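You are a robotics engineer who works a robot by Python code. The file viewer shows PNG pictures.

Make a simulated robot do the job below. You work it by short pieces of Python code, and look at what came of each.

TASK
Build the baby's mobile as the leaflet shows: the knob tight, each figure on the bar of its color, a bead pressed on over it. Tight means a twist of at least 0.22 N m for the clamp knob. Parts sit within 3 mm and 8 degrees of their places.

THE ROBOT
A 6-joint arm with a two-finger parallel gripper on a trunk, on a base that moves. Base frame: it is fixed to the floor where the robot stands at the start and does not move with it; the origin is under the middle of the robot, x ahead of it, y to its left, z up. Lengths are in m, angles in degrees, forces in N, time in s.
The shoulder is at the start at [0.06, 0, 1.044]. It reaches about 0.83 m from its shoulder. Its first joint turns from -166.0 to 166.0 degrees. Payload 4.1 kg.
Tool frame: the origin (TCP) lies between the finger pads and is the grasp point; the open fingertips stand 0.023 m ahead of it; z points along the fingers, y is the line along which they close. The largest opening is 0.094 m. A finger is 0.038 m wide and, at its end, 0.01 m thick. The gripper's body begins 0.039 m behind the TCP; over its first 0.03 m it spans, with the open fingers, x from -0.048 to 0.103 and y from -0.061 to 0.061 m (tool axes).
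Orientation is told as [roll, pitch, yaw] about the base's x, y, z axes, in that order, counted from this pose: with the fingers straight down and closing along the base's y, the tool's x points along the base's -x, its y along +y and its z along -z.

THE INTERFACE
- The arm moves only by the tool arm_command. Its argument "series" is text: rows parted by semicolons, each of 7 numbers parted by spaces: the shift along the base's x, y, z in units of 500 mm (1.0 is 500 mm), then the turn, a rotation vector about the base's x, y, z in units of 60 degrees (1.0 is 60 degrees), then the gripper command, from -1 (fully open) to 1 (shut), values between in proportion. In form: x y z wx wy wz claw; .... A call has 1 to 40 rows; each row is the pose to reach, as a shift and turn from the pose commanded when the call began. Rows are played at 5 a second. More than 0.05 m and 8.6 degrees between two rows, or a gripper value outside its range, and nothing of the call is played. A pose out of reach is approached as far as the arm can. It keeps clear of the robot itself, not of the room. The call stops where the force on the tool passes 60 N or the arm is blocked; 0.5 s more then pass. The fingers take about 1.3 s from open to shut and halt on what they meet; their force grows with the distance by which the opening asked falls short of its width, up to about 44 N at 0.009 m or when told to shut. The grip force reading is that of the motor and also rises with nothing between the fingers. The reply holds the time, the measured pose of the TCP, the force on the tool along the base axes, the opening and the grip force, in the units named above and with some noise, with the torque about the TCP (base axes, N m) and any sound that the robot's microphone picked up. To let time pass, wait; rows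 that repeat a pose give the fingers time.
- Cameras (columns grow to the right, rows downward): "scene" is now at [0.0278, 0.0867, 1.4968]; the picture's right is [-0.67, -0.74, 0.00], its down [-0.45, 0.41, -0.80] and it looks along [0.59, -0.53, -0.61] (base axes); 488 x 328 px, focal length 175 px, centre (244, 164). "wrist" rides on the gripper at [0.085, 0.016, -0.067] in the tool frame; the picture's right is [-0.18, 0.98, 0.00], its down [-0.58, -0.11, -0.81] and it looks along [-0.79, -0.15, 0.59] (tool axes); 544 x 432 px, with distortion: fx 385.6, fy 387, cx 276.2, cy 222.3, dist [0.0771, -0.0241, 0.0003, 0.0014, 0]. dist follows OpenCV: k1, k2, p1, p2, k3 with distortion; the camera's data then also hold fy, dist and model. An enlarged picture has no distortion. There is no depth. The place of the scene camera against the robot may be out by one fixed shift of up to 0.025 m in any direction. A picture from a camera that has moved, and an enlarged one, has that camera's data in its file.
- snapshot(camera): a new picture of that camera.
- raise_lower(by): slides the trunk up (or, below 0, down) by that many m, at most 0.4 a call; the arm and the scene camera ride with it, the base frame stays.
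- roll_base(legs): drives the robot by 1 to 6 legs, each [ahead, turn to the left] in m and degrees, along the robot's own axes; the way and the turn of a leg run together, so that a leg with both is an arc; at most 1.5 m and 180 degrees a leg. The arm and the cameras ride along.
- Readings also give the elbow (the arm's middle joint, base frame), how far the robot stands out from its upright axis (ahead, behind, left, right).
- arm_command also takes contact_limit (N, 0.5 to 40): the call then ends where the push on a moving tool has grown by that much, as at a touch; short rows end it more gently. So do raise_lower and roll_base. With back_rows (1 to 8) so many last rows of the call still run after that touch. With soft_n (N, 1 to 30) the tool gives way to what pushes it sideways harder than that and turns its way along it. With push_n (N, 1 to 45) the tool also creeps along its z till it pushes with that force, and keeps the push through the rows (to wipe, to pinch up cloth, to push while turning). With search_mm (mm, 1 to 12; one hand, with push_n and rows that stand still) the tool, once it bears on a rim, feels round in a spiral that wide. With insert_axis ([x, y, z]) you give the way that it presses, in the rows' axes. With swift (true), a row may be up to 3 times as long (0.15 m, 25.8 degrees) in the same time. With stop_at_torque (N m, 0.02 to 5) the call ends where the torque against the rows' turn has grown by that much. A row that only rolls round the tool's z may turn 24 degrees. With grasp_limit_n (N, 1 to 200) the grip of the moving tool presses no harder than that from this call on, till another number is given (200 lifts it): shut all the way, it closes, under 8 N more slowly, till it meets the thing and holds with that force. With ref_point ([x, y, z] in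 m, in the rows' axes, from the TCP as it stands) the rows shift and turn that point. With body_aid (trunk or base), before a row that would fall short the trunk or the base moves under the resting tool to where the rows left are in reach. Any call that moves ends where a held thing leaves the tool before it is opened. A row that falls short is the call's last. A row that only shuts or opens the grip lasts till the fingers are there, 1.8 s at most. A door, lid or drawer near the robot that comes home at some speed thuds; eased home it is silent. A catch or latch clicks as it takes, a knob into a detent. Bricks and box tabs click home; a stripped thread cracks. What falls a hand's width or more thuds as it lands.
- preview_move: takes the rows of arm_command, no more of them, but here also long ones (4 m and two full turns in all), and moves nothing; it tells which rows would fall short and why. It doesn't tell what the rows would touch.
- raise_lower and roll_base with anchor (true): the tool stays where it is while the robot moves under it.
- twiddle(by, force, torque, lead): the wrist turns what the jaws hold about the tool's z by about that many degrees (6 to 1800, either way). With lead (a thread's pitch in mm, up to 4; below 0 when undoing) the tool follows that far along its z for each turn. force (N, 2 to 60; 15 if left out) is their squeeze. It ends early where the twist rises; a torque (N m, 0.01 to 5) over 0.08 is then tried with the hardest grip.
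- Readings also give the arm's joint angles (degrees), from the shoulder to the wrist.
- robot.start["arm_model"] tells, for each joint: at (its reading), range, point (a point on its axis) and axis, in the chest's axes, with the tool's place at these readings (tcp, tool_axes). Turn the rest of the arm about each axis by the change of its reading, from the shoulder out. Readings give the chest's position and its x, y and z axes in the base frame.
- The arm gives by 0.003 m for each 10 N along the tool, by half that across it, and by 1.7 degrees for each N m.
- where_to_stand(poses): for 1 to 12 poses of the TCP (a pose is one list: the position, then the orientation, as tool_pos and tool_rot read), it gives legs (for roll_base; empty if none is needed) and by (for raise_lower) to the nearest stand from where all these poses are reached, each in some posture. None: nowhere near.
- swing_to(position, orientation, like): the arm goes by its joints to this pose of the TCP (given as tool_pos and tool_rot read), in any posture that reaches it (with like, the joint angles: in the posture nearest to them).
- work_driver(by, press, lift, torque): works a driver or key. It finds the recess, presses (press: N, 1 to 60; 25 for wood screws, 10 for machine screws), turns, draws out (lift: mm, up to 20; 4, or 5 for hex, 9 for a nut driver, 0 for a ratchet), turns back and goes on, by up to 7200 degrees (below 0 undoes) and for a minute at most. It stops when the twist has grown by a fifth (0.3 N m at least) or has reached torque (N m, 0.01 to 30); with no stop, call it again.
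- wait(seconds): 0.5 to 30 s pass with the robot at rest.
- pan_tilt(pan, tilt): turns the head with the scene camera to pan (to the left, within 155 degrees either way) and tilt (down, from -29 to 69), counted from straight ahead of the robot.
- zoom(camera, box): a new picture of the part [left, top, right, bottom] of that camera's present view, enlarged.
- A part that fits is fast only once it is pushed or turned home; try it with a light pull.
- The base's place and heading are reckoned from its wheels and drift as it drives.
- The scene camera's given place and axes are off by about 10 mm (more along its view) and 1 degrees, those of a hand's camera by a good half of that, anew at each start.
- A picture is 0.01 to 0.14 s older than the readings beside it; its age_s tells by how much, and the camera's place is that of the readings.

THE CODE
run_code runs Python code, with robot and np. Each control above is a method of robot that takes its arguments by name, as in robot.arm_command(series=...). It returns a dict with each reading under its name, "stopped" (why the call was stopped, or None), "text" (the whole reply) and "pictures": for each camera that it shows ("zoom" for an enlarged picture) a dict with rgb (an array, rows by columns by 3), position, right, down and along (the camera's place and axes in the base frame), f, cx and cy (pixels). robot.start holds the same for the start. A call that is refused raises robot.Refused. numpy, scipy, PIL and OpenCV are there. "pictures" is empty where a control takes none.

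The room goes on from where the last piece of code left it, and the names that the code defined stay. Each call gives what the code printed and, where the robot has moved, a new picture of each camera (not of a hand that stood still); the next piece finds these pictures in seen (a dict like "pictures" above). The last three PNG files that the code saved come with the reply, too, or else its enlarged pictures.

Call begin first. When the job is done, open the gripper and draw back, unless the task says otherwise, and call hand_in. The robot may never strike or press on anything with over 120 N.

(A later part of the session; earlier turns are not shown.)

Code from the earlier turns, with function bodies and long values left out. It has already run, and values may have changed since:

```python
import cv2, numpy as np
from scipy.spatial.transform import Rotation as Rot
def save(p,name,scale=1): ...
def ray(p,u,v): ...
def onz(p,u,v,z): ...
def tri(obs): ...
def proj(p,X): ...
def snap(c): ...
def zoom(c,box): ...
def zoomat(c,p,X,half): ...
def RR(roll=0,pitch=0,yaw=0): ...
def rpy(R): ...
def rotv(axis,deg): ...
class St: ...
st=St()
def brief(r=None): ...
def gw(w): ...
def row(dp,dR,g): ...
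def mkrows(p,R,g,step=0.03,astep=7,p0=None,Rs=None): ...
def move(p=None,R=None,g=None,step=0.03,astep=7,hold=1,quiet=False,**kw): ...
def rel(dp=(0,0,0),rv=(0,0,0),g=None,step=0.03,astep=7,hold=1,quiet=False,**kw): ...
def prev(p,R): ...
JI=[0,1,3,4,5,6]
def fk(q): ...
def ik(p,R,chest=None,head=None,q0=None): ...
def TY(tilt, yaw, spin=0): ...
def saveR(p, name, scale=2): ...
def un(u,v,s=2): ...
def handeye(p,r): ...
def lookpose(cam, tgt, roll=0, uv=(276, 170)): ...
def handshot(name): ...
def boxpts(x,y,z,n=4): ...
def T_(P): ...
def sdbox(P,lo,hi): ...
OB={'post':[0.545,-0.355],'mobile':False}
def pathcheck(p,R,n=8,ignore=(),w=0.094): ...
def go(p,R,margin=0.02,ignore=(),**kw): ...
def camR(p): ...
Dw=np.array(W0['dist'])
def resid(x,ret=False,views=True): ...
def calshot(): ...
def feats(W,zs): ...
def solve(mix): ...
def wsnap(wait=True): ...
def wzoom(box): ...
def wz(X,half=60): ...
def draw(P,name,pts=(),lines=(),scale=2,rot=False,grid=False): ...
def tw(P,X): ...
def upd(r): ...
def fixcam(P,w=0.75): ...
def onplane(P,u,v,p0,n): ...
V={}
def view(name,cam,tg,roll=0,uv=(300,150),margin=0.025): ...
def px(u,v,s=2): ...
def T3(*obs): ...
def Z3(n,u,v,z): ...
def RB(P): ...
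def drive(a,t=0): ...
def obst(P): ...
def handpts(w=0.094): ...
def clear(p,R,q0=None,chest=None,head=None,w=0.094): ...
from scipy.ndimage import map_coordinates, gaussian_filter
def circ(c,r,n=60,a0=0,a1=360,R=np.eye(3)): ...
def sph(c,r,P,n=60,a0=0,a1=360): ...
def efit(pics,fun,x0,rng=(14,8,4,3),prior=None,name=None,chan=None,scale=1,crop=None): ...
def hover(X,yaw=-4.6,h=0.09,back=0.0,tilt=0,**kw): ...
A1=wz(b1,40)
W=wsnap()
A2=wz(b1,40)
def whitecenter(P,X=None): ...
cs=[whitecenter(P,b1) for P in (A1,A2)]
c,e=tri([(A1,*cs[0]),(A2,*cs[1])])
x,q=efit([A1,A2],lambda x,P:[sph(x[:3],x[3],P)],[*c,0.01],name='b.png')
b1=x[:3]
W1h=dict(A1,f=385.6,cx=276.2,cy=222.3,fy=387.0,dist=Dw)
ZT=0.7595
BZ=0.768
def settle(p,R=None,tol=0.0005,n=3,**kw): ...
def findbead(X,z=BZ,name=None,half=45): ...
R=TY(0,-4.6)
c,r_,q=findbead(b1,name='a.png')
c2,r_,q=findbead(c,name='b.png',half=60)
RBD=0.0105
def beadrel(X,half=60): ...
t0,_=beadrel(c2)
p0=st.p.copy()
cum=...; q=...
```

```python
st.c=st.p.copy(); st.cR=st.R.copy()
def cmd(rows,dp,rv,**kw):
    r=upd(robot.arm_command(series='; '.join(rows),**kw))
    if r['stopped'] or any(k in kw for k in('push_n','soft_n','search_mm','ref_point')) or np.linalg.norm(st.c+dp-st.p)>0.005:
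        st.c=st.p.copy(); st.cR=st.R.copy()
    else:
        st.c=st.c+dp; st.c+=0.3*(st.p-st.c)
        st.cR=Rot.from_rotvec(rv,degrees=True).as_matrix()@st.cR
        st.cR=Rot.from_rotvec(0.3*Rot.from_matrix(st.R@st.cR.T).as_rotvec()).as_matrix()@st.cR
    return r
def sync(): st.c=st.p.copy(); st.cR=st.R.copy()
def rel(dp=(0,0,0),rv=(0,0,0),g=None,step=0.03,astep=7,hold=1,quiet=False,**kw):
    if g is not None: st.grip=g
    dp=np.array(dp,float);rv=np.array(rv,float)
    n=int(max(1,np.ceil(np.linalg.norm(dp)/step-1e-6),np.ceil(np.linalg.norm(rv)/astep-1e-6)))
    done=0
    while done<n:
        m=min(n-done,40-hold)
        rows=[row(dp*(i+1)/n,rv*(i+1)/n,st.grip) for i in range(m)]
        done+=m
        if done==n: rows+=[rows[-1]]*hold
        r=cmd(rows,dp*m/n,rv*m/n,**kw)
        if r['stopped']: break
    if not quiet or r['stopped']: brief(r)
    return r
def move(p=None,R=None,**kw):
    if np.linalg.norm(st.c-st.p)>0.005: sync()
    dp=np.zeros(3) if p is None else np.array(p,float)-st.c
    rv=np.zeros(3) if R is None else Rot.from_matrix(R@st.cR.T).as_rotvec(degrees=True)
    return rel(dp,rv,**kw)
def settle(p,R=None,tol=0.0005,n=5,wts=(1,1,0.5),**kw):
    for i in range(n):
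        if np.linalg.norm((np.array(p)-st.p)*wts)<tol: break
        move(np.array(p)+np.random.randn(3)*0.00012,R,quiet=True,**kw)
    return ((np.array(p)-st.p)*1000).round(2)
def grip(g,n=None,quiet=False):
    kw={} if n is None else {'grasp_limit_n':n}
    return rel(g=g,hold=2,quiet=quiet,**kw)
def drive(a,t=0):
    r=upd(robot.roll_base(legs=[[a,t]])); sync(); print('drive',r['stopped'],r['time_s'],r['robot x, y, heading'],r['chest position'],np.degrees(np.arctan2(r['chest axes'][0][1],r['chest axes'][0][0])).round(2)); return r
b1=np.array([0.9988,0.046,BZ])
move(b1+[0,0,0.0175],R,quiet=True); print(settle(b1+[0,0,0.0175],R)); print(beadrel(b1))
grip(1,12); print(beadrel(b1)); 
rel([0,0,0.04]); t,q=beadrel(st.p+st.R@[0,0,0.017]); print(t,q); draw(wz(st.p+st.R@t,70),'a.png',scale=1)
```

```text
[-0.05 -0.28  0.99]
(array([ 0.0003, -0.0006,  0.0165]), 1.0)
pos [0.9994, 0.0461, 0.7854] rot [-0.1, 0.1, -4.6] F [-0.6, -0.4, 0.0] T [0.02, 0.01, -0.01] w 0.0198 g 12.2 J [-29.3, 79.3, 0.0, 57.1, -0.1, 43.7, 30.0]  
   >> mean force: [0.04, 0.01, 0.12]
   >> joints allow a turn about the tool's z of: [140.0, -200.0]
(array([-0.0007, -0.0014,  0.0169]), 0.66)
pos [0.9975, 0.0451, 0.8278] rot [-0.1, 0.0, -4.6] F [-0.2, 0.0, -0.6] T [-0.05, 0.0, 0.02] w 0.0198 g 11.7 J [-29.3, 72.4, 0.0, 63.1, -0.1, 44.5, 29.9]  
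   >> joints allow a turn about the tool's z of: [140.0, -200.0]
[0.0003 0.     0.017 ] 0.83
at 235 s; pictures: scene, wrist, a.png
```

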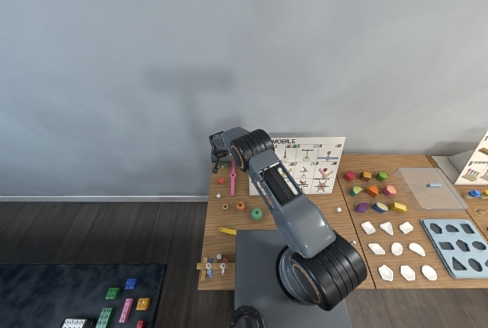

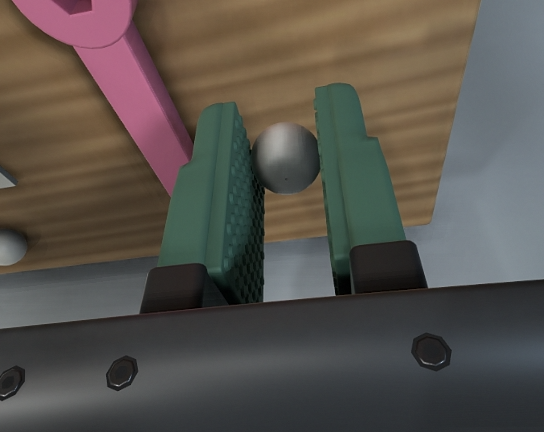

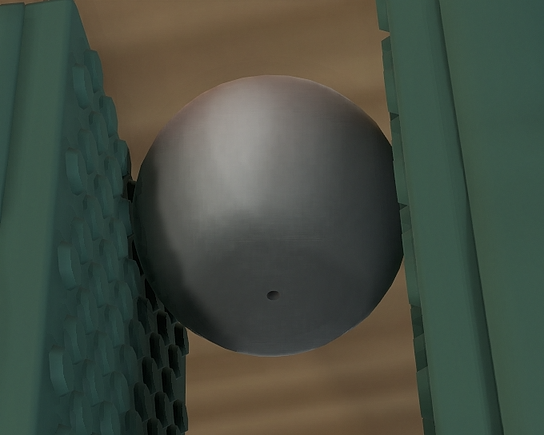

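```python
def setdown(p,R,opening,above=0.003,lim=2.5,up=0.05):
    move(np.array(p)+[0,0,above],R,quiet=True,step=0.02)
    r=rel([0,0,-above-0.003],step=0.0005,contact_limit=lim,quiet=True,hold=0)
    print('down at',st.p,'expected',np.array(p).round(4),'F',r['contact_force'],bool(r['stopped']))
    rel(g=gw(opening),hold=3,quiet=True); rel([0,0,up],quiet=True,step=0.015)
_brief=brief
def brief(r=None):
    r=r or st.r
    print('p',st.p.round(4),'rpy',r['tool_rot'],'F',r['contact_force'],'T',r['wrist_torque'],'w',r['width'],'g',r['grip_force'],'J',r['joint angles'],('STOP '+r['stopped'][:90]) if r['stopped'] else '')
    known=('time_s','tool_pos','tool_rot','contact_force','wrist_torque','width','grip_force','joint angles','elbow','trunk travel','robot x','stands out','chest ','head pan','joints allow','stopped in')
    for l in r['text'].split('\n'):
        if not l.startswith(known): print('   >>',l)
ITEM={}
ITEM['b1']=np.array([0.72,0.092,BZ])
go(ITEM['b1']+[0,0,0.06],R,quiet=True)
setdown(ITEM['b1']+[0,0,0.017],R,0.04)
print(findbead(ITEM['b1'],half=60,name='a.png'))
```

```text
p [0.7206 0.0931 0.7854] rpy [0.3, 0.1, -4.8] F [-0.9, -0.2, 0.5] T [0.0, 0.0, -0.02] w 0.0198 g 12.0 J [-54.7, 58.9, 0.0, 112.0, 0.9, 8.8, 54.4] STOP stopped in row 10: the force on the tool changed by as much as was asked; the commanded po
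down at [0.7206 0.0931 0.7854] expected [0.72  0.092 0.785] F [-0.9, -0.2, 0.5] True
(array([0.7202, 0.0932, 0.768 ]), np.float64(0.01052), 1.0)
at 244 s; pictures: scene, wrist, a.png
```

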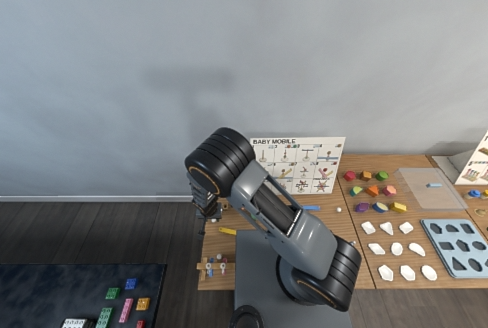

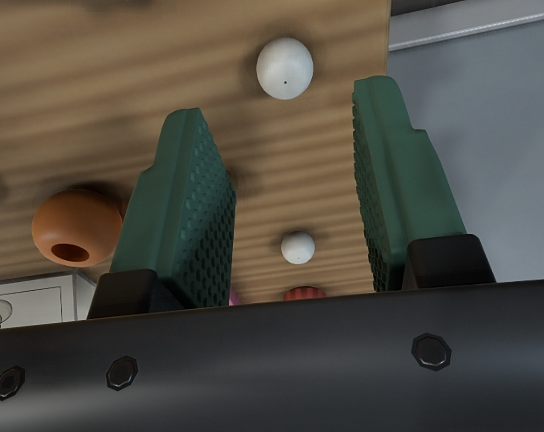

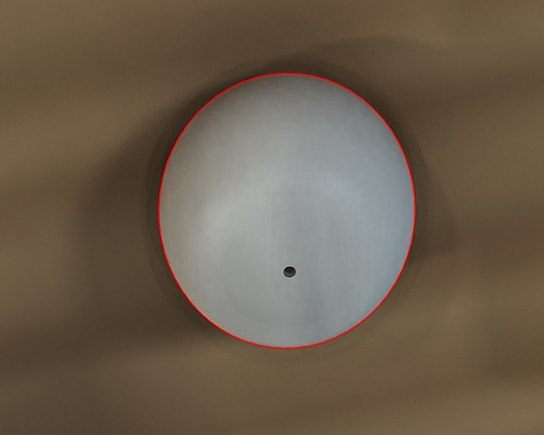

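```python
ITEM['b1']=np.array([0.7202,0.0932,BZ])
def darkdot(P,X,rad=60):
    g=gaussian_filter(P['rgb'].astype(float).mean(2),1.5); bg=gaussian_filter(g,10); s=(bg-g)/bg
    u,v=proj(P,X)[0]; yy,xx=np.mgrid[:g.shape[0],:g.shape[1]]; s[(xx-u)**2+(yy-v)**2>rad**2]=0
    k=np.unravel_index(s.argmax(),s.shape); w=np.where(((xx-k[1])**2+(yy-k[0])**2<144)&(s>0.5*s.max()),s,0)
    return (w*xx).sum()/w.sum(),(w*yy).sum()/w.sum()
kn=np.array([0.9221,0.0585,0.7837])
go([0.80,0.08,0.87],R,quiet=True,g=gw(0.052)); go(kn+[-0.01,0,0.05],R,quiet=True)
wsnap(); P=wz(kn,70); k2=onz(P,*darkdot(P,kn),0.7837); print(k2); draw(P,'a.png',pts=[k2],scale=1)
kn=k2
move(kn+[0,0,0.03],R,quiet=True); move(kn+[0,0,0.003],R,quiet=True,step=0.01); print(settle(kn+[0,0,0.003],R))
grip(1,15); rel([0,0,0.07])
wsnap(); X=st.p+[0,0,-0.003]; P=wz(X,90); print(P['tR'].T@(onz(P,*darkdot(P,X),X[2])-P['tp'])); draw(P,'b.png',scale=1)
```

```text
[0.9225 0.0583 0.7837]
[-0.48  0.08  1.1 ]
p [0.923  0.0581 0.7867] rpy [-0.2, 0.0, -4.3] F [-0.7, 0.1, 0.2] T [0.04, 0.0, 0.0] w 0.035 g 12.3 J [-34.4, 69.5, 0.0, 79.6, -0.3, 31.0, 34.9] 
   >> mean force: [0.02, -0.14, 0.13]
p [0.9217 0.0595 0.8569] rpy [-0.2, 0.0, -4.3] F [0.7, -0.3, 0.2] T [-0.02, 0.01, -0.04] w 0.035 g 12.4 J [-34.6, 58.9, 0.0, 86.1, -0.3, 35.1, 35.0] 
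[ 0.     -0.0001  0.0031]
at 256 s; pictures: scene, wrist, a.png, b.png
```

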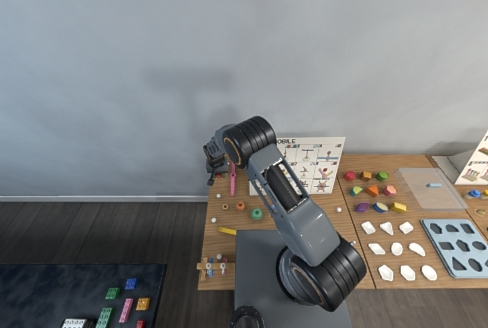

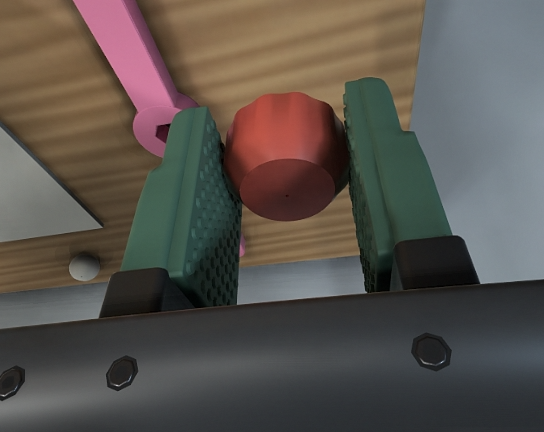

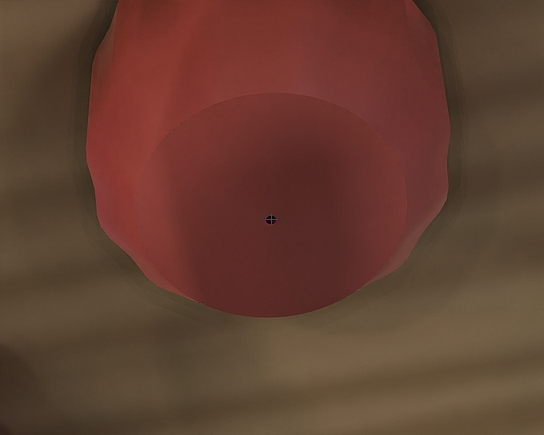

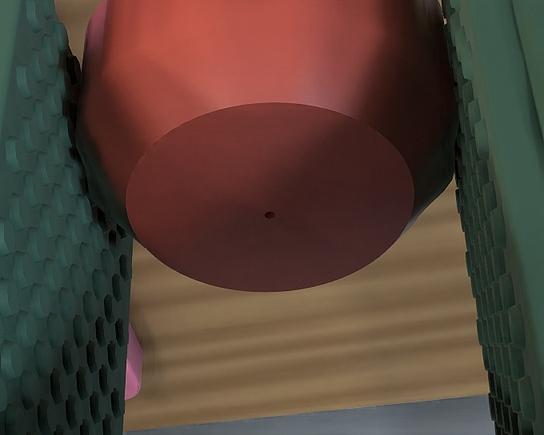

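```python
rel([0,0,0.1],quiet=True); drive(-0.25)
ITEM['knob']=np.array([0.725,0.018,0.7837])
go(ITEM['knob']+[0,0,0.06],R,quiet=True)
W=wsnap(); draw(W,'a.png',pts=[[0.725,0.018,ZT],[0.7202,0.0932,0.7762],[0.7804,0.0434,0.771]],scale=1)
setdown(ITEM['knob']+[0,0,0.003],R,0.05)
wsnap(); P=wz(ITEM['knob'],70); ITEM['knob']=onz(P,*darkdot(P,ITEM['knob']),0.7837); print(ITEM['knob'])
```

```text
drive None 258.8 [0.1698, -0.1759, -4.1] [0.169, -0.1758, 1.1591] -3.85
p [0.7256 0.0167 0.7878] rpy [0.2, 0.1, -4.4] F [0.2, 0.4, 0.8] T [-0.02, 0.0, 0.01] w 0.035 g 12.8 J [-25.4, 72.7, 0.0, 71.7, 0.5, 35.6, 25.8] STOP stopped in row 8: the force on the tool changed by as much as was asked; the commanded pos
down at [0.7256 0.0167 0.7878] expected [0.725  0.018  0.7867] F [0.2, 0.4, 0.8] True
[0.7247 0.0174 0.7837]
at 267 s; pictures: scene, wrist, a.png
```

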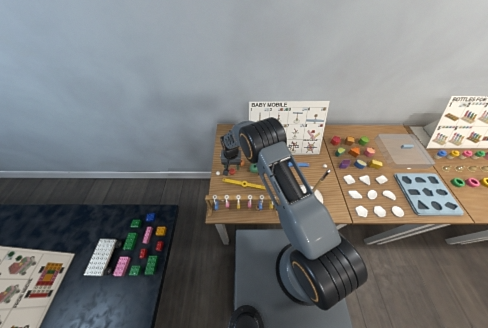

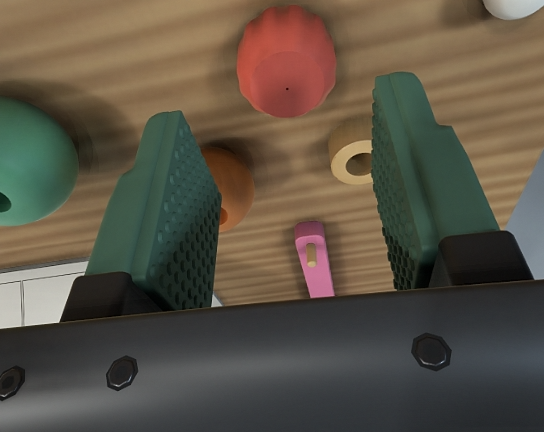

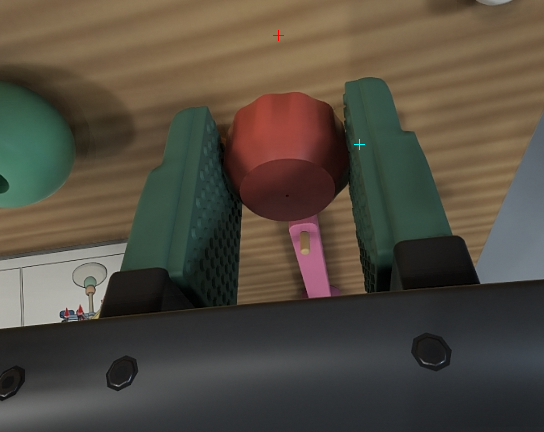

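```python
gr=np.array([0.731,-0.1088,0.8006]); orr=np.array([0.7784,-0.0326,0.791])
PB={'g':[],'o':[]}
for yaw in (20,75):
    Rv=TY(0,yaw); go(np.array([0.755,-0.07,0.92])-rotv([0,0,1],yaw)@[0.05,0,0],Rv,g=-1,quiet=True); W=wsnap()
    PB['g'].append(wz(gr-[0,0,.015],70)); PB['o'].append(wz(orr-[0,0,.012],70))
save(np.vstack([np.hstack([draw(P,None,pts=[X],scale=1) for P in PB[k]]) for k,X in (('g',gr),('o',orr))]),'a.png')
```

```text
at 272 s; pictures: scene, wrist, a.png
```

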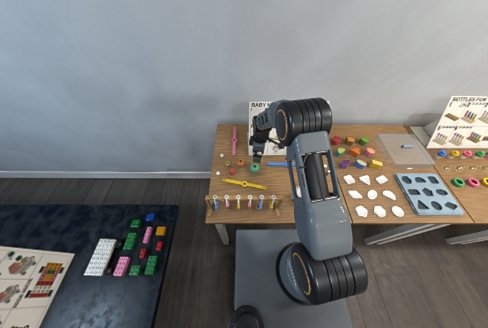

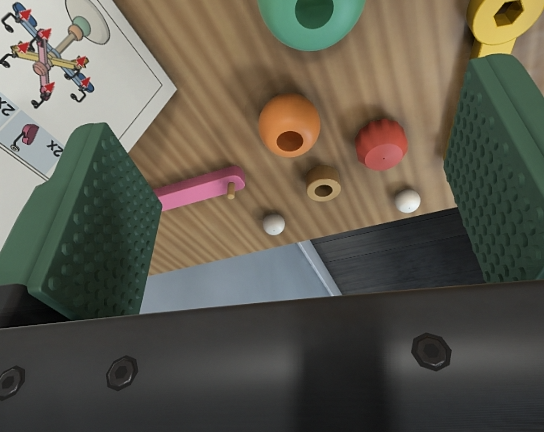

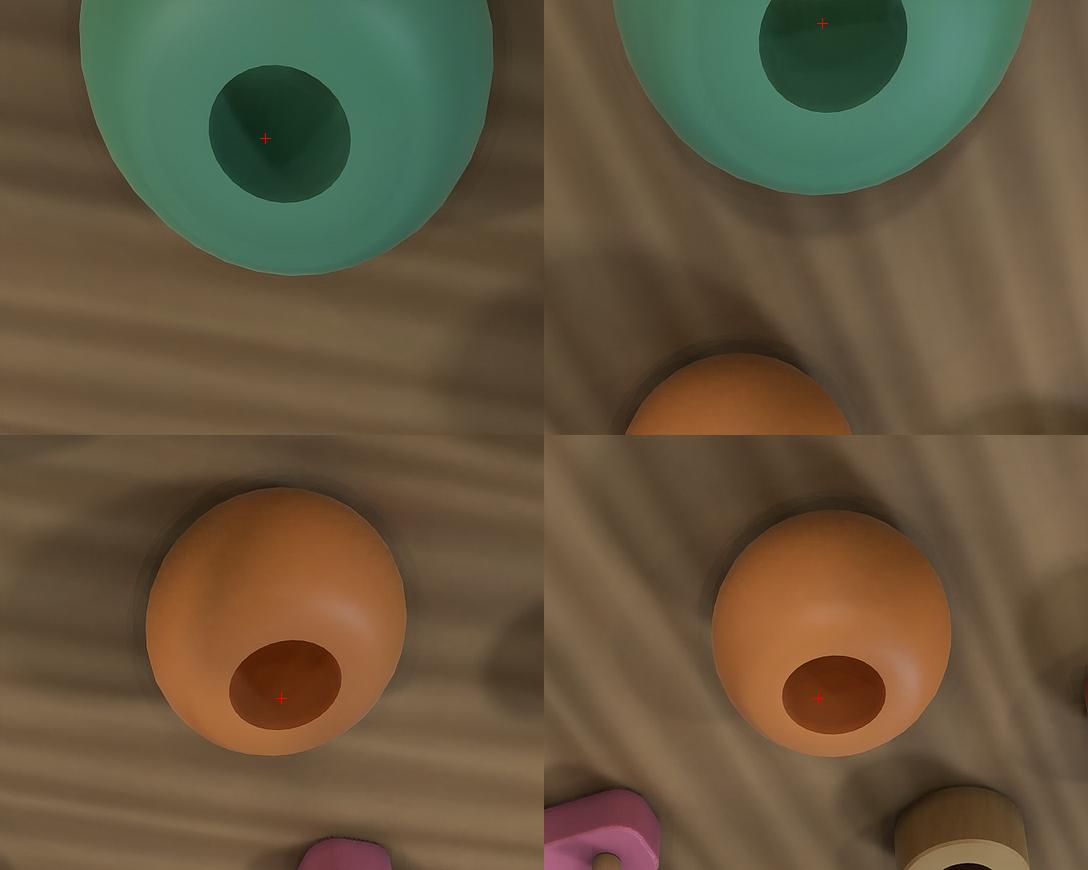

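```python
g0=tri([(PB['g'][0],279,133),(PB['g'][1],833-544,38)]); o0=tri([(PB['o'][0],285,685-435),(PB['o'][1],834-544,695-435)]); print(g0,o0)
xg,q=efit(PB['g'],lambda x,P:[circ(x[:3],x[3]),sph([x[0],x[1],x[4]],x[5],P)],[*g0[0],0.008,0.78,0.025],rng=(25,14,8,4,3)); print('green',xg,q)
xo,q=efit(PB['o'],lambda x,P:[circ(x[:3],x[3]),sph([x[0],x[1],x[4]],x[5],P)],[*o0[0],0.008,0.776,0.02],rng=(25,14,8,4,3)); print('orange',xo,q)
post=np.array([0.540,-0.3545,1.0405])
go([0.62,-0.2,1.12],TY(0,0),quiet=True)
PP=[]
for yaw in (-70,0):
    go(post+[0,0,0.055]-rotv([0,0,1],yaw)@[0.05,0,0],TY(0,yaw),quiet=True,margin=0.015); W=wsnap(); PP.append(wz(post-[0,0,0.012],45))
save(np.hstack([draw(P,None,pts=[post],scale=1) for P in PP]),'a.png')
```

```text
(array([ 0.7302, -0.1069,  0.8009]), [0.0003, 0.0003]) (array([ 0.7751, -0.033 ,  0.7921]), [0.0002, 0.0002])
green [ 0.7303 -0.107   0.8011  0.0088  0.7859  0.0271] 0.66
orange [ 0.7751 -0.0331  0.7922  0.0087  0.7768  0.0209] 0.82
at 280 s; pictures: scene, wrist, a.png
```

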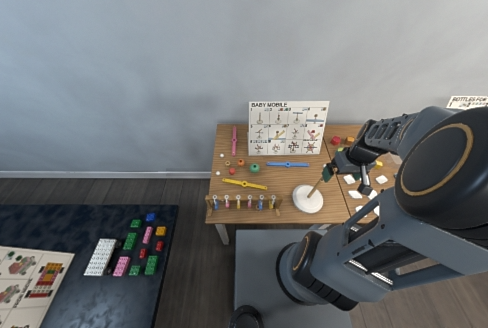

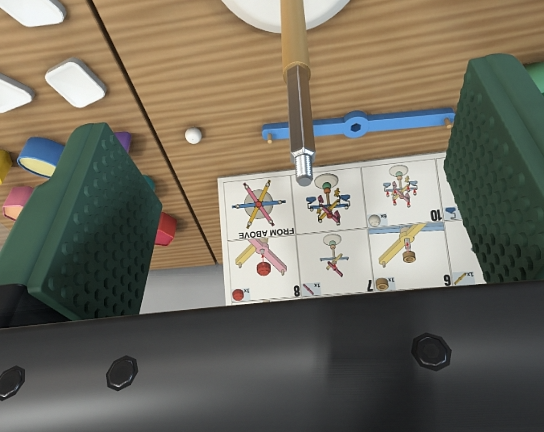

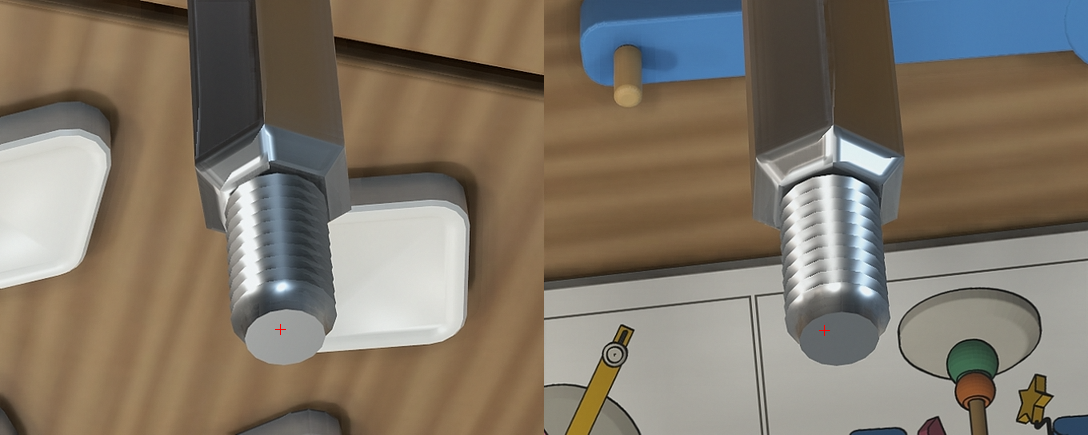

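```python
t0=tri([(PP[0],285,337),(PP[1],839-544,338)]); print(t0)
x,q=efit(PP,lambda x,P:[circ(x[:3],x[3])],[*t0[0],0.0032],rng=(8,4,3)); print(x,q); post=x[:3]
for P,uvs in ((PP[0],[(264,124),(196,162),(344,146)]),(PP[1],[(833-544,124),(757-544,157),(904-544,156)])):
    for uv in uvs:
        best=min(((abs(np.linalg.norm((onz(P,*uv,z)-post)[:2])-0.00693),z) for z in np.arange(1.015,1.03,0.0001) if (onz(P,*uv,z)-post)[:2]@(P['position']-post)[:2]>0))
        d=onz(P,*uv,1.0235)-post; print(best,np.degrees(np.arctan2(d[1],d[0]))%60,np.linalg.norm(d[:2]))
OB['post']=post[:2]
# hand leaning: fingers point towards azimuth az, spin 0 -> camera underneath
for az in (-27,-60,-90,10):
  for spin,tilt in ((0,62),(0,75),(180,80)):
    out=[];q0=[25,20,0,110,0,30,0 if spin==0 else 160]
    for z in (1.02,0.95,0.88,0.85):
        Rv=TY(tilt,az,spin); p=np.array([*post[:2],z])-Rv@[0,0,0.012]
        q,e,c=clear(p,Rv,q0=q0,w=0.05); q0=q; out.append((q[JI].round().astype(int).tolist(),e))
    print(az,spin,tilt,out[0],out[-1],{k:c[k] for k in('table','post','foot','rack')})
```

```text
(array([ 0.5399, -0.3536,  1.0419]), [0.0003, 0.0003])
[ 0.5401 -0.3539  1.0418  0.003 ] 0.72
(np.float64(3.040714484931449e-06), np.float64(1.0260999999999987)) 50.20601771611548 0.004618716438399753
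(np.float64(2.176988242316366e-05), np.float64(1.0261999999999987)) 3.1388097243921607 0.006092641189753702
(np.float64(1.4863440520321118e-05), np.float64(1.0261999999999987)) 31.09278323004408 0.0059589754695542245
(np.float64(1.6045989868904847e-05), np.float64(1.0253999999999988)) 41.07612399135442 0.005185680985959906
(np.float64(8.361365523145738e-06), np.float64(1.0263999999999986)) 0.6618023397615076 0.005369148207981424
(np.float64(1.625657481672295e-06), np.float64(1.0244999999999989)) 33.49140679571234 0.006778388977713597
-27 0 62 ([28, 22, 147, -8, -46, 3], 0.0566) ([27, 65, 140, -3, -87, -2], 0.0) {'table': 0.027, 'post': 0.015, 'foot': 0.028, 'rack': 0.048}
-27 0 75 ([29, 43, 147, -7, -90, -1], 0.0566) ([27, 74, 136, -4, -105, -2], 0.0) {'table': 0.005, 'post': 0.017, 'foot': 0.008, 'rack': 0.048}
-27 180 80 ([33, 49, 147, -14, -103, 172], 0.0532) ([32, 78, 133, -11, -111, 172], 0.013) {'table': 0.051, 'post': 0.017, 'foot': 0.029, 'rack': 0.048}
-60 0 62 ([2, 23, 147, 62, -57, -11], 0.0159) ([3, 63, 134, 47, -73, 14], 0.0) {'table': 0.027, 'post': 0.015, 'foot': 0.028, 'rack': -0.006}
-60 0 75 ([-1, 34, 147, 59, -76, 0], 0.0131) ([0, 71, 130, 53, -87, 17], 0.0) {'table': 0.005, 'post': 0.017, 'foot': 0.008, 'rack': -0.019}
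-60 180 80 ([-2, 31, 147, 62, -76, 172], 0.0296) ([-3, 68, 122, 66, -80, 172], 0.0739) {'table': 0.051, 'post': 0.017, 'foot': 0.029, 'rack': -0.037}
-90 0 62 ([-3, 28, 135, -82, 63, 161], 0.0) ([-2, 61, 118, -86, 61, 172], 0.0235) {'table': 0.027, 'post': 0.015, 'foot': 0.028, 'rack': -0.006}
-90 0 75 ([-6, 36, 133, 95, -76, -11], 0.0) ([-6, 69, 116, 90, -75, 5], 0.0) {'table': 0.005, 'post': 0.017, 'foot': 0.008, 'rack': -0.04}
-90 180 80 ([-6, 39, 132, 94, -80, 171], 0.0) ([-6, 71, 109, 97, -79, 172], 0.0347) {'table': 0.051, 'post': 0.017, 'foot': 0.029, 'rack': -0.021}
10 0 62 ([50, 23, 147, -69, -58, 11], 0.0) ([50, 62, 131, -58, -68, -13], 0.0) {'table': 0.027, 'post': 0.015, 'foot': 0.028, 'rack': 0.097}
10 0 75 ([54, 32, 146, -68, -74, 2], 0.0) ([54, 70, 127, -64, -82, -16], 0.0) {'table': 0.005, 'post': 0.017, 'foot': 0.008, 'rack': 0.1}
10 180 80 ([54, 39, 146, -66, -84, 172], 0.0161) ([54, 73, 124, -66, -87, 164], 0.0) {'table': 0.051, 'post': 0.017, 'foot': 0.029, 'rack': 0.101}
at 280 s; pictures: none, as the robot has not moved
```

```python
gc=np.array([0.7303,-0.107,0.7803]); EDGE=np.array([0.440,-0.478])
R=TY(0,-4.6)
print(T_([*EDGE,0]), clear(np.array([*EDGE,0.792]),R))
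go([0.64,-0.22,1.12],R,quiet=True); go(gc+[0,0,0.08],R,quiet=True,g=gw(0.074))
move(gc+[0,0,0.012],R,quiet=True,step=0.015); print(settle(gc+[0,0,0.012],R))
grip(1,12); rel([0,0,0.08])
```

```text
[[ 0.0328 -0.2833  0.    ]] (array([ 50.8,  57.4,   0. , 114.7,   0. ,   7.9, -50. ]), 0.0, {'table': 0.009, 'wall': 0.601, 'board': 0.326, 'plate': 0.328, 'gusset': 0.306, 'post': 0.089, 'foot': 0.024, 'rack': 0.214})
[-0.29  0.11 -0.04]
p [ 0.7301 -0.1079  0.7915] rpy [-0.1, -0.1, -4.9] F [0.1, 0.6, -0.6] T [-0.01, -0.03, 0.02] w 0.0529 g 10.5 J [-12.1, 68.4, 0.0, 81.0, -0.2, 30.5, 13.2] 
   >> mean force: [-0.11, 0.06, 0.12]
p [ 0.7281 -0.1078  0.874 ] rpy [-0.1, -0.1, -4.9] F [0.3, 0.2, -0.8] T [0.0, 0.01, 0.0] w 0.0529 g 11.1 J [-12.1, 55.9, 0.0, 88.5, -0.1, 35.5, 13.2]
at 295 s; pictures: scene, wrist
```

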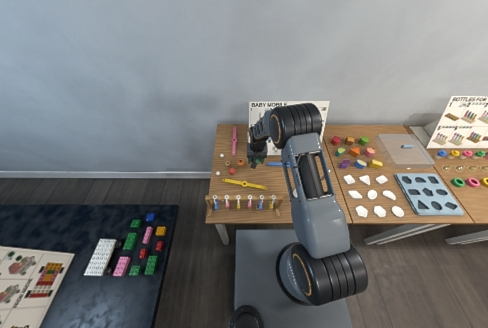

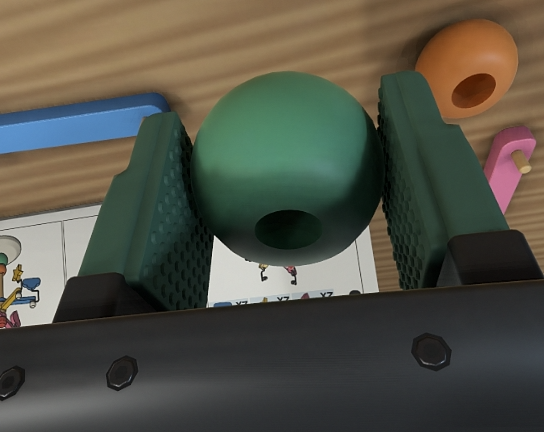

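```python
go([0.68,-0.2,1.13],R,quiet=True); drive(-0.15)
BT=np.array([0.008,0,0.014])
for az in (10,25,40):
    Rv=TY(62,az); q0=[50,60,0,110,-70,-60,0]; print('az',az)
    for c in ([*EDGE,0.78],[*EDGE,0.95],[0.47,-0.44,1.08],[*post[:2],1.075],[*post[:2],0.95],[*post[:2],0.83]):
        q,e,cl=clear(np.array(c)-Rv@BT,Rv,q0=q0,w=0.06); q0=q; print(c,q[JI],e,{k:cl[k] for k in('table','post','foot','rack')})
go([0.50,-0.47,1.13],R,quiet=True); go([*EDGE,0.85],R,quiet=True,margin=0.015)
setdown([*EDGE,0.7915],R,0.074,up=0.08)
```

```text
drive None 298.9 [0.0115, -0.1655, -3.4] [0.0143, -0.1653, 1.1588] -3.75
az 10
[np.float64(0.44), np.float64(-0.478), 0.78] [ 55.2  74.9  97.  -73.2 -59.4   8.8] 0.0 {'table': 0.007, 'post': 0.11, 'foot': 0.043, 'rack': 0.227}
[np.float64(0.44), np.float64(-0.478), 0.95] [ 55.2  45.4 115.2 -80.1 -56.8  21.8] 0.0 {'table': 0.151, 'post': 0.11, 'foot': 0.164, 'rack': 0.235}
[0.47, -0.44, 1.08] [ 48.3  23.2 121.7 -85.  -51.6  40.4] 0.0 {'table': 0.268, 'post': 0.081, 'foot': 0.268, 'rack': 0.254}
[np.float64(0.5401488328840115), np.float64(-0.35393947000464193), 1.075] [ 31.4  22.8 123.6 -67.4 -42.6  35.3] 0.0 {'table': 0.26, 'post': 0.029, 'foot': 0.239, 'rack': 0.183}
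[np.float64(0.5401488328840115), np.float64(-0.35393947000464193), 0.95] [ 31.4  43.6 120.1 -53.3 -51.3  14.8] 0.0 {'table': 0.135, 'post': 0.013, 'foot': 0.115, 'rack': 0.107}
[np.float64(0.5401488328840115), np.float64(-0.35393947000464193), 0.83] [ 31.3  65.  108.7 -47.7 -57.7   5.2] 0.0 {'table': 0.015, 'post': 0.013, 'foot': 0.02, 'rack': 0.096}
az 25
[np.float64(0.44), np.float64(-0.478), 0.78] [ 56.5  77.3  87.5 -93.4 -61.8  17.3] 0.0 {'table': 0.007, 'post': 0.118, 'foot': 0.051, 'rack': 0.227}
[np.float64(0.44), np.float64(-0.478), 0.95] [ 56.5  49.1 105.7 -98.6 -62.9  28.5] 0.0 {'table': 0.147, 'post': 0.118, 'foot': 0.167, 'rack': 0.237}
[0.47, -0.44, 1.08] [  50.4   28.4  112.7 -100.8  -62.    44.3] 0.0 {'table': 0.267, 'post': 0.09, 'foot': 0.274, 'rack': 0.256}
[np.float64(0.5401488328840115), np.float64(-0.35393947000464193), 1.075] [ 35.1  27.3 115.9 -87.8 -52.5  42.7] 0.0 {'table': 0.26, 'post': 0.029, 'foot': 0.239, 'rack': 0.192}
[np.float64(0.5401488328840115), np.float64(-0.35393947000464193), 0.95] [ 35.   46.4 112.5 -76.2 -54.7  23.3] 0.0 {'table': 0.135, 'post': 0.013, 'foot': 0.115, 'rack': 0.11}
[np.float64(0.5401488328840115), np.float64(-0.35393947000464193), 0.83] [ 35.   66.7 101.4 -70.2 -57.3  12.7] 0.0 {'table': 0.015, 'post': 0.013, 'foot': 0.02, 'rack': 0.096}
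az 40
[np.float64(0.44), np.float64(-0.478), 0.78] [  56.3   80.9   76.1 -110.4  -68.2   24.5] 0.0 {'table': 0.007, 'post': 0.128, 'foot': 0.06, 'rack': 0.23}
[np.float64(0.44), np.float64(-0.478), 0.95] [  56.3   53.5   95.1 -113.3  -71.3   32.8] 0.0 {'table': 0.141, 'post': 0.128, 'foot': 0.172, 'rack': 0.24}
[0.47, -0.44, 1.08] [  50.7   34.2  102.4 -112.9  -72.9   45.8] 0.0 {'table': 0.265, 'post': 0.099, 'foot': 0.278, 'rack': 0.261}
[np.float64(0.5401488328840115), np.float64(-0.35393947000464193), 1.075] [  36.8   32.6  106.4 -102.8  -63.3   46.4] 0.0 {'table': 0.26, 'post': 0.029, 'foot': 0.239, 'rack': 0.195}
[np.float64(0.5401488328840115), np.float64(-0.35393947000464193), 0.95] [ 36.8  50.1 103.1 -95.4 -61.   30.5] 0.0 {'table': 0.135, 'post': 0.013, 'foot': 0.115, 'rack': 0.115}
[np.float64(0.5401488328840115), np.float64(-0.35393947000464193), 0.83] [ 36.8  69.5  91.9 -90.8 -60.6  21.2] 0.0 {'table': 0.015, 'post': 0.013, 'foot': 0.02, 'rack': 0.097}
p [ 0.4403 -0.4787  0.7913] rpy [-0.1, 0.0, -4.1] F [0.0, 1.3, 0.0] T [-0.01, 0.0, 0.03] w 0.0529 g 11.3 J [36.4, 65.5, 0.0, 88.3, 0.0, 26.1, -36.0] STOP stopped in row 8: the force on the tool changed by as much as was asked; the commanded pos
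down at [ 0.4403 -0.4787  0.7913] expected [ 0.44   -0.478   0.7915] F [0.0, 1.3, 0.0] True
at 310 s; pictures: scene, wrist
```

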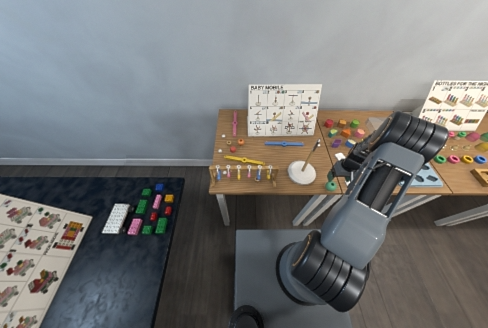

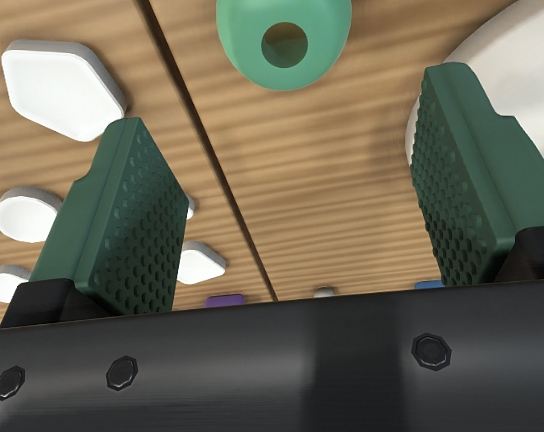

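```python
def findhole(X,r,half=60,name=None,fixr=False):
    wsnap(); P=wz(X,half); z=X[2]
    x,q=efit([P],lambda x,P:[circ([x[0],x[1],z],x[2])],[X[0],X[1],r],rng=(30,16,8,4,3),prior=[1,1,1e-4 if fixr else 1e-3],name=name)
    return np.array([x[0],x[1],z]),round(x[2],5),q
h,r_,q=findhole([*EDGE,0.8011],0.0088); print(h,r_,q)
def swing(p,R,q0,margin=0.04):
    q,e,c=clear(p,R,q0=q0); assert e<0.002,(q,e)
    qa=np.array(st.r['joint angles']); C=np.array(st.r['chest axes']).T; ch=np.array(st.r['chest position']); m={}
    for t in np.linspace(0,1,15):
        a,b,J=fk(qa+t*(q-qa)); H=handpts()@(C@b).T+C@a+ch
        for k,v in obst(H).items(): m[k]=min(m.get(k,9),round(float(v.min()),3))
    assert min(m.values())>margin,m
    r=upd(robot.swing_to(position=[float(v) for v in p],orientation=[float(v) for v in rpy(R)],like=[float(v) for v in q])); sync(); brief(); return r
RL=TY(62,10)
go([0.36,-0.52,1.0],R,quiet=True)
swing(np.array([0.38,-0.50,0.98]),RL,[55,45,0,115,-80,-57,22])
bc=np.array([h[0],h[1],0.7803]); pg=bc-RL@BT
go(pg-0.05*rotv([0,0,1],10)[:,0]+[0,0,0.03],RL,quiet=True,margin=0.015)
h2,r_,q=findhole(h,0.0088,name='a.png'); print(h2,r_,q); brief()
```

```text
[ 0.4387 -0.4781  0.8011] 0.00871 1.0
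p [ 0.3805 -0.5001  0.9789] rpy [0.2, -62.0, 10.0] F [-0.3, -0.2, 0.5] T [-0.02, 0.04, 0.04] w 0.0743 g 0.1 J [63.1, 42.4, 0.0, 117.0, -88.6, -59.3, 23.6] 
[ 0.4277 -0.4793  0.8011] 0.00783 0.52
p [ 0.3822 -0.4874  0.8272] rpy [0.1, -62.0, 10.0] F [-0.1, 0.4, 0.0] T [0.01, 0.0, -0.01] w 0.0743 g 0.0 J [62.1, 68.2, 0.0, 105.1, -79.5, -60.5, 7.6] 
   >> mean force: [-0.14, -0.08, -0.47]
at 318 s; pictures: scene, wrist, a.png
```

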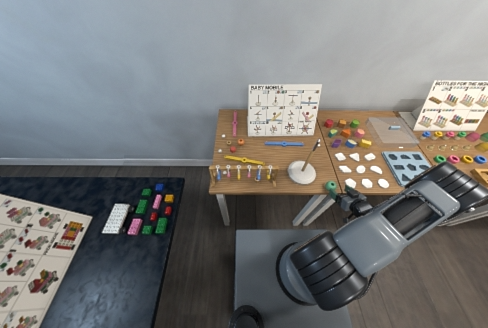

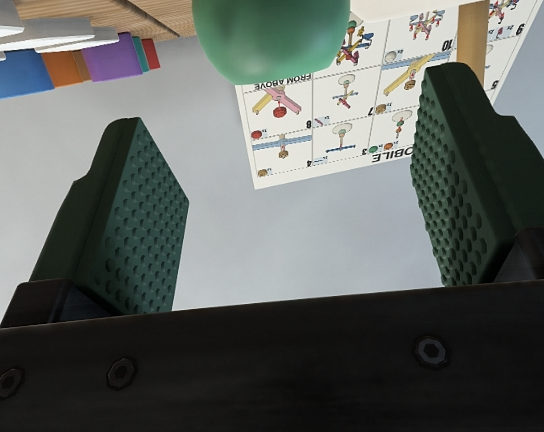

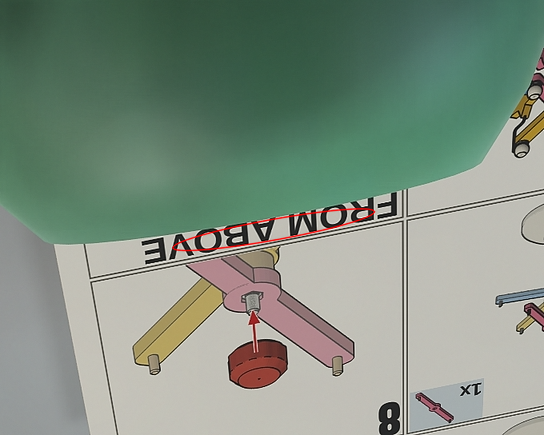

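```python
move(pg+[0,0,0.01],RL,quiet=True,step=0.005,contact_limit=4); move(pg,RL,step=0.003,contact_limit=4); print(settle(pg,RL))
grip(1,20); tb=st.R.T@(bc-st.p); print(tb)
rel([0,0,0.06],quiet=True)
wsnap(); hb=st.p+st.R@tb-[0,0,0.0208]; P=wz(hb,70)
x,q=efit([P],lambda x,P:[circ(x,0.00875)],hb,rng=(30,16,8,4,3),name='a.png'); print(x-hb,q)
```

```text
p [ 0.4292 -0.48    0.7946] rpy [0.1, -62.0, 10.1] F [-0.2, 0.1, -0.4] T [-0.02, 0.04, 0.0] w 0.0743 g 0.1 J [55.4, 74.7, 0.0, 97.2, -73.6, -59.4, 8.9] 
[ 0.16  0.07 -0.13]
p [ 0.4299 -0.4795  0.7942] rpy [-0.6, -61.9, 10.1] F [0.3, 0.1, 0.9] T [0.01, -0.01, 0.01] w 0.0508 g 19.4 J [55.2, 74.7, 0.0, 97.4, -72.7, -59.3, 8.2] 
   >> mean force: [-0.12, -0.03, 0.25]
[ 0.0081 -0.      0.0144]
[0.0136 0.0012 0.0008] 0.72
at 328 s; pictures: scene, wrist, a.png
```

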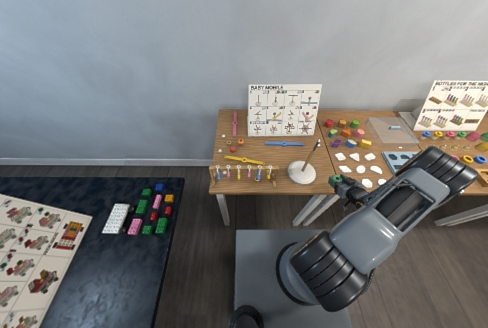

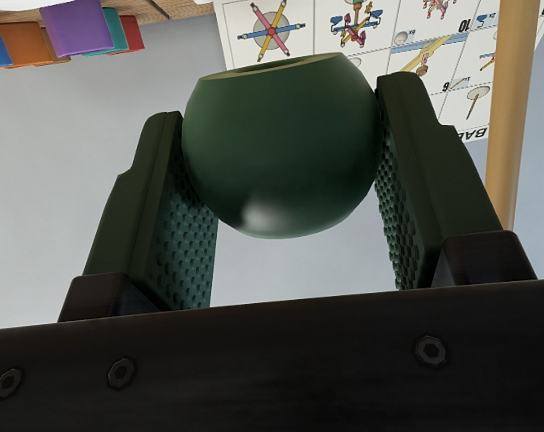

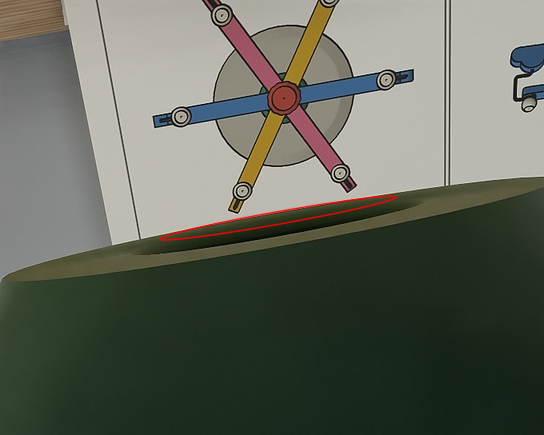

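```python
wsnap(); c0=st.p+st.R@tb; P=wz(c0,125)
def ballm(x,P,rs=0.027,hh=0.0208):
    Rb=Rot.from_rotvec([x[3],x[4],0]).as_matrix(); b=x[:3]-Rb[:,2]*hh
    return [sph(x[:3],rs,P,30,-35,35),sph(x[:3],rs,P,30,145,215),sph(x[:3],rs,P,30,50,130),circ(b,x[5],R=Rb),circ(b,0.00875,R=Rb)]
x,q=efit([P],ballm,[*c0,0,0,0.0172],rng=(8,5,3),prior=[.002,.002,.002,.05,.05,.002],name='a.png',scale=2); print(x[:3]-c0,np.degrees(x[3:5]),x[5],q)
```

```text
[0.0012 0.0002 0.    ] [ 0.05   -2.5906] 0.017191750711304646 0.81
at 329 s; pictures: scene, wrist, a.png
```

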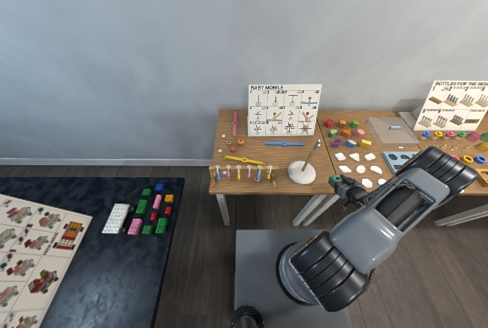

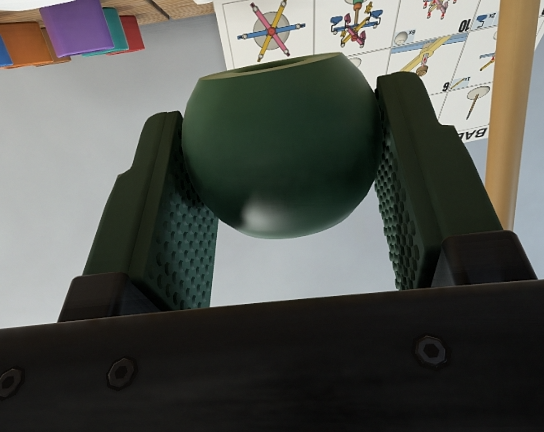

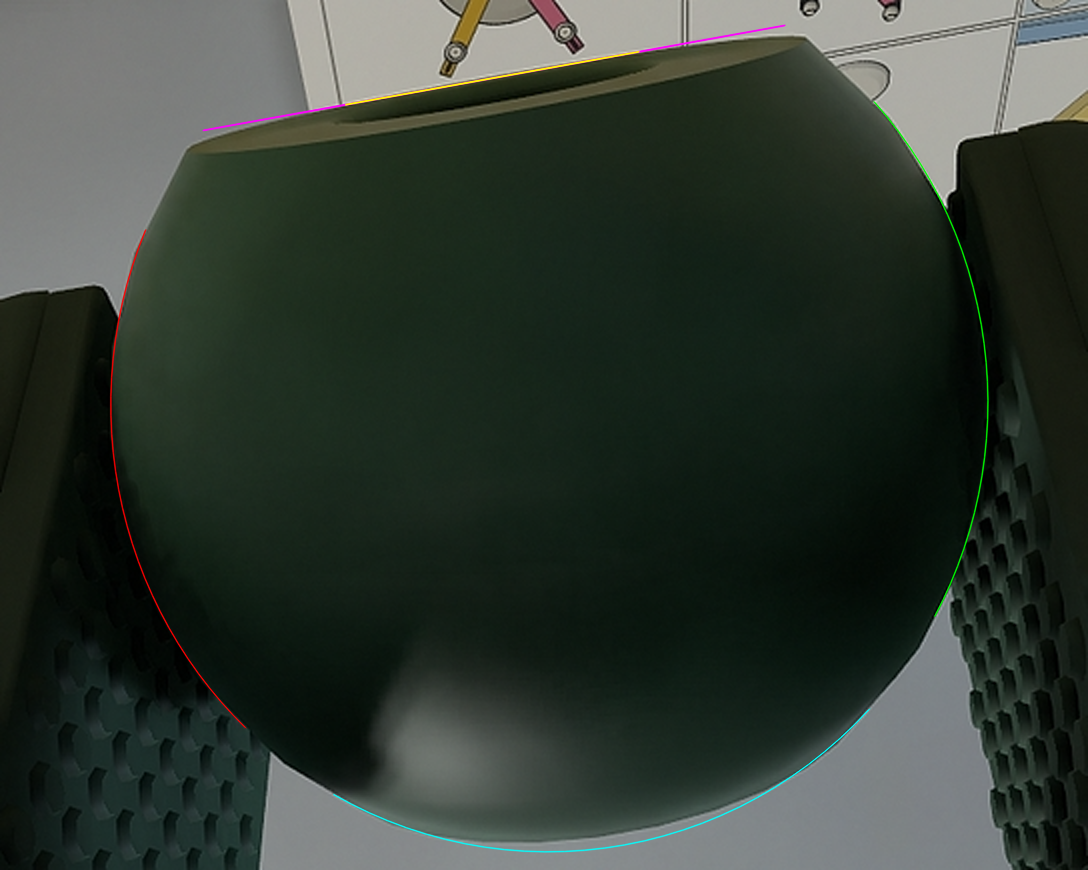

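```python
def cyl(c,r,z0,z1,P,n=25):
    d=np.array(c[:2])-P['position'][:2];D=np.linalg.norm(d);d/=D;u=np.array([-d[1],d[0]]);rr=r*np.sqrt(1-(r/D)**2)
    return [np.c_[np.tile(np.array(c[:2])-d*r*r/D+s*rr*u,(n,1)),np.linspace(z0,z1,n)] for s in(1,-1)]
def ballto(c,**kw): return go(np.array(c)-RL@tb,RL,quiet=True,**kw)
ballto([0.45,-0.45,0.98]); 
PV=[]
for dy in (-0.06,0.04):
    ballto([0.48,post[1]+dy,0.985]); wsnap(); PV.append(wz([*post[:2],0.945],60))
save(np.hstack([draw(P,None,lines=cyl(post,0.008,0.93,0.955,P),scale=1) for P in PV]),'a.png')
```

```text
at 333 s; pictures: scene, wrist, a.png
```

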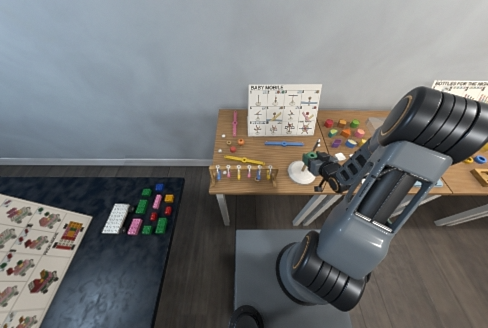

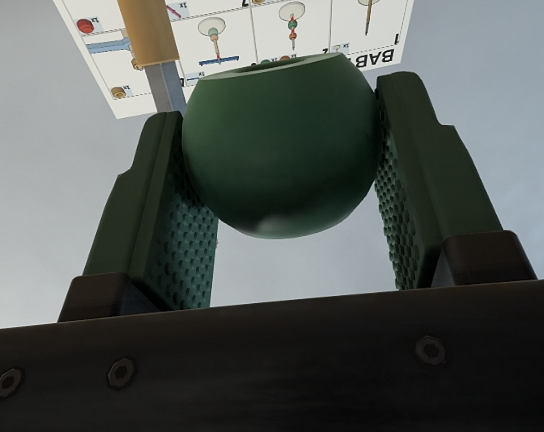

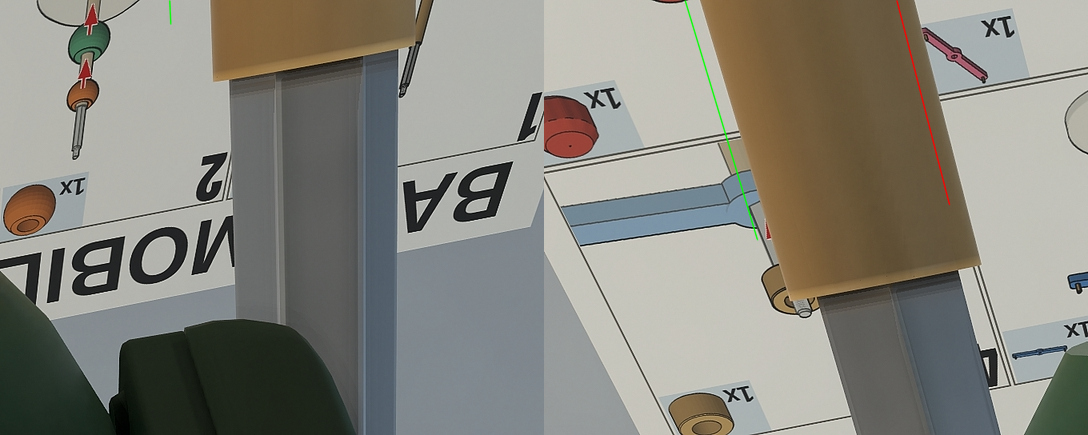

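```python
sh,e=tri([(PV[0],314.5,63.5),(PV[1],340.5,281.5)]); print(sh,e)
for P,a,b in ((PV[0],(214,80),(415,47)),(PV[1],(245,298),(436,265))):
    d=np.linalg.norm(sh-P['position']); print('dia',d*np.linalg.norm(ray(P,*a)[1]-ray(P,*b)[1]))
post=np.array([*sh[:2],1.0418]); OB['post']=post[:2]
ballto([0.48,post[1],1.08]); ballto([*post[:2],1.07],margin=0.01); print(settle(np.array([*post[:2],1.07])-RL@tb,RL))
W=wsnap(); draw(W,'a.png',pts=[post,st.p+st.R@tb-[0,0,0.0208]],scale=1)
```

```text
[ 0.5357 -0.352   0.9599] [0.0001, 0.0001]
dia 0.015690629850018414
dia 0.015695392677946864
[0.44 0.52 0.51]
at 338 s; pictures: scene, wrist, a.png
```

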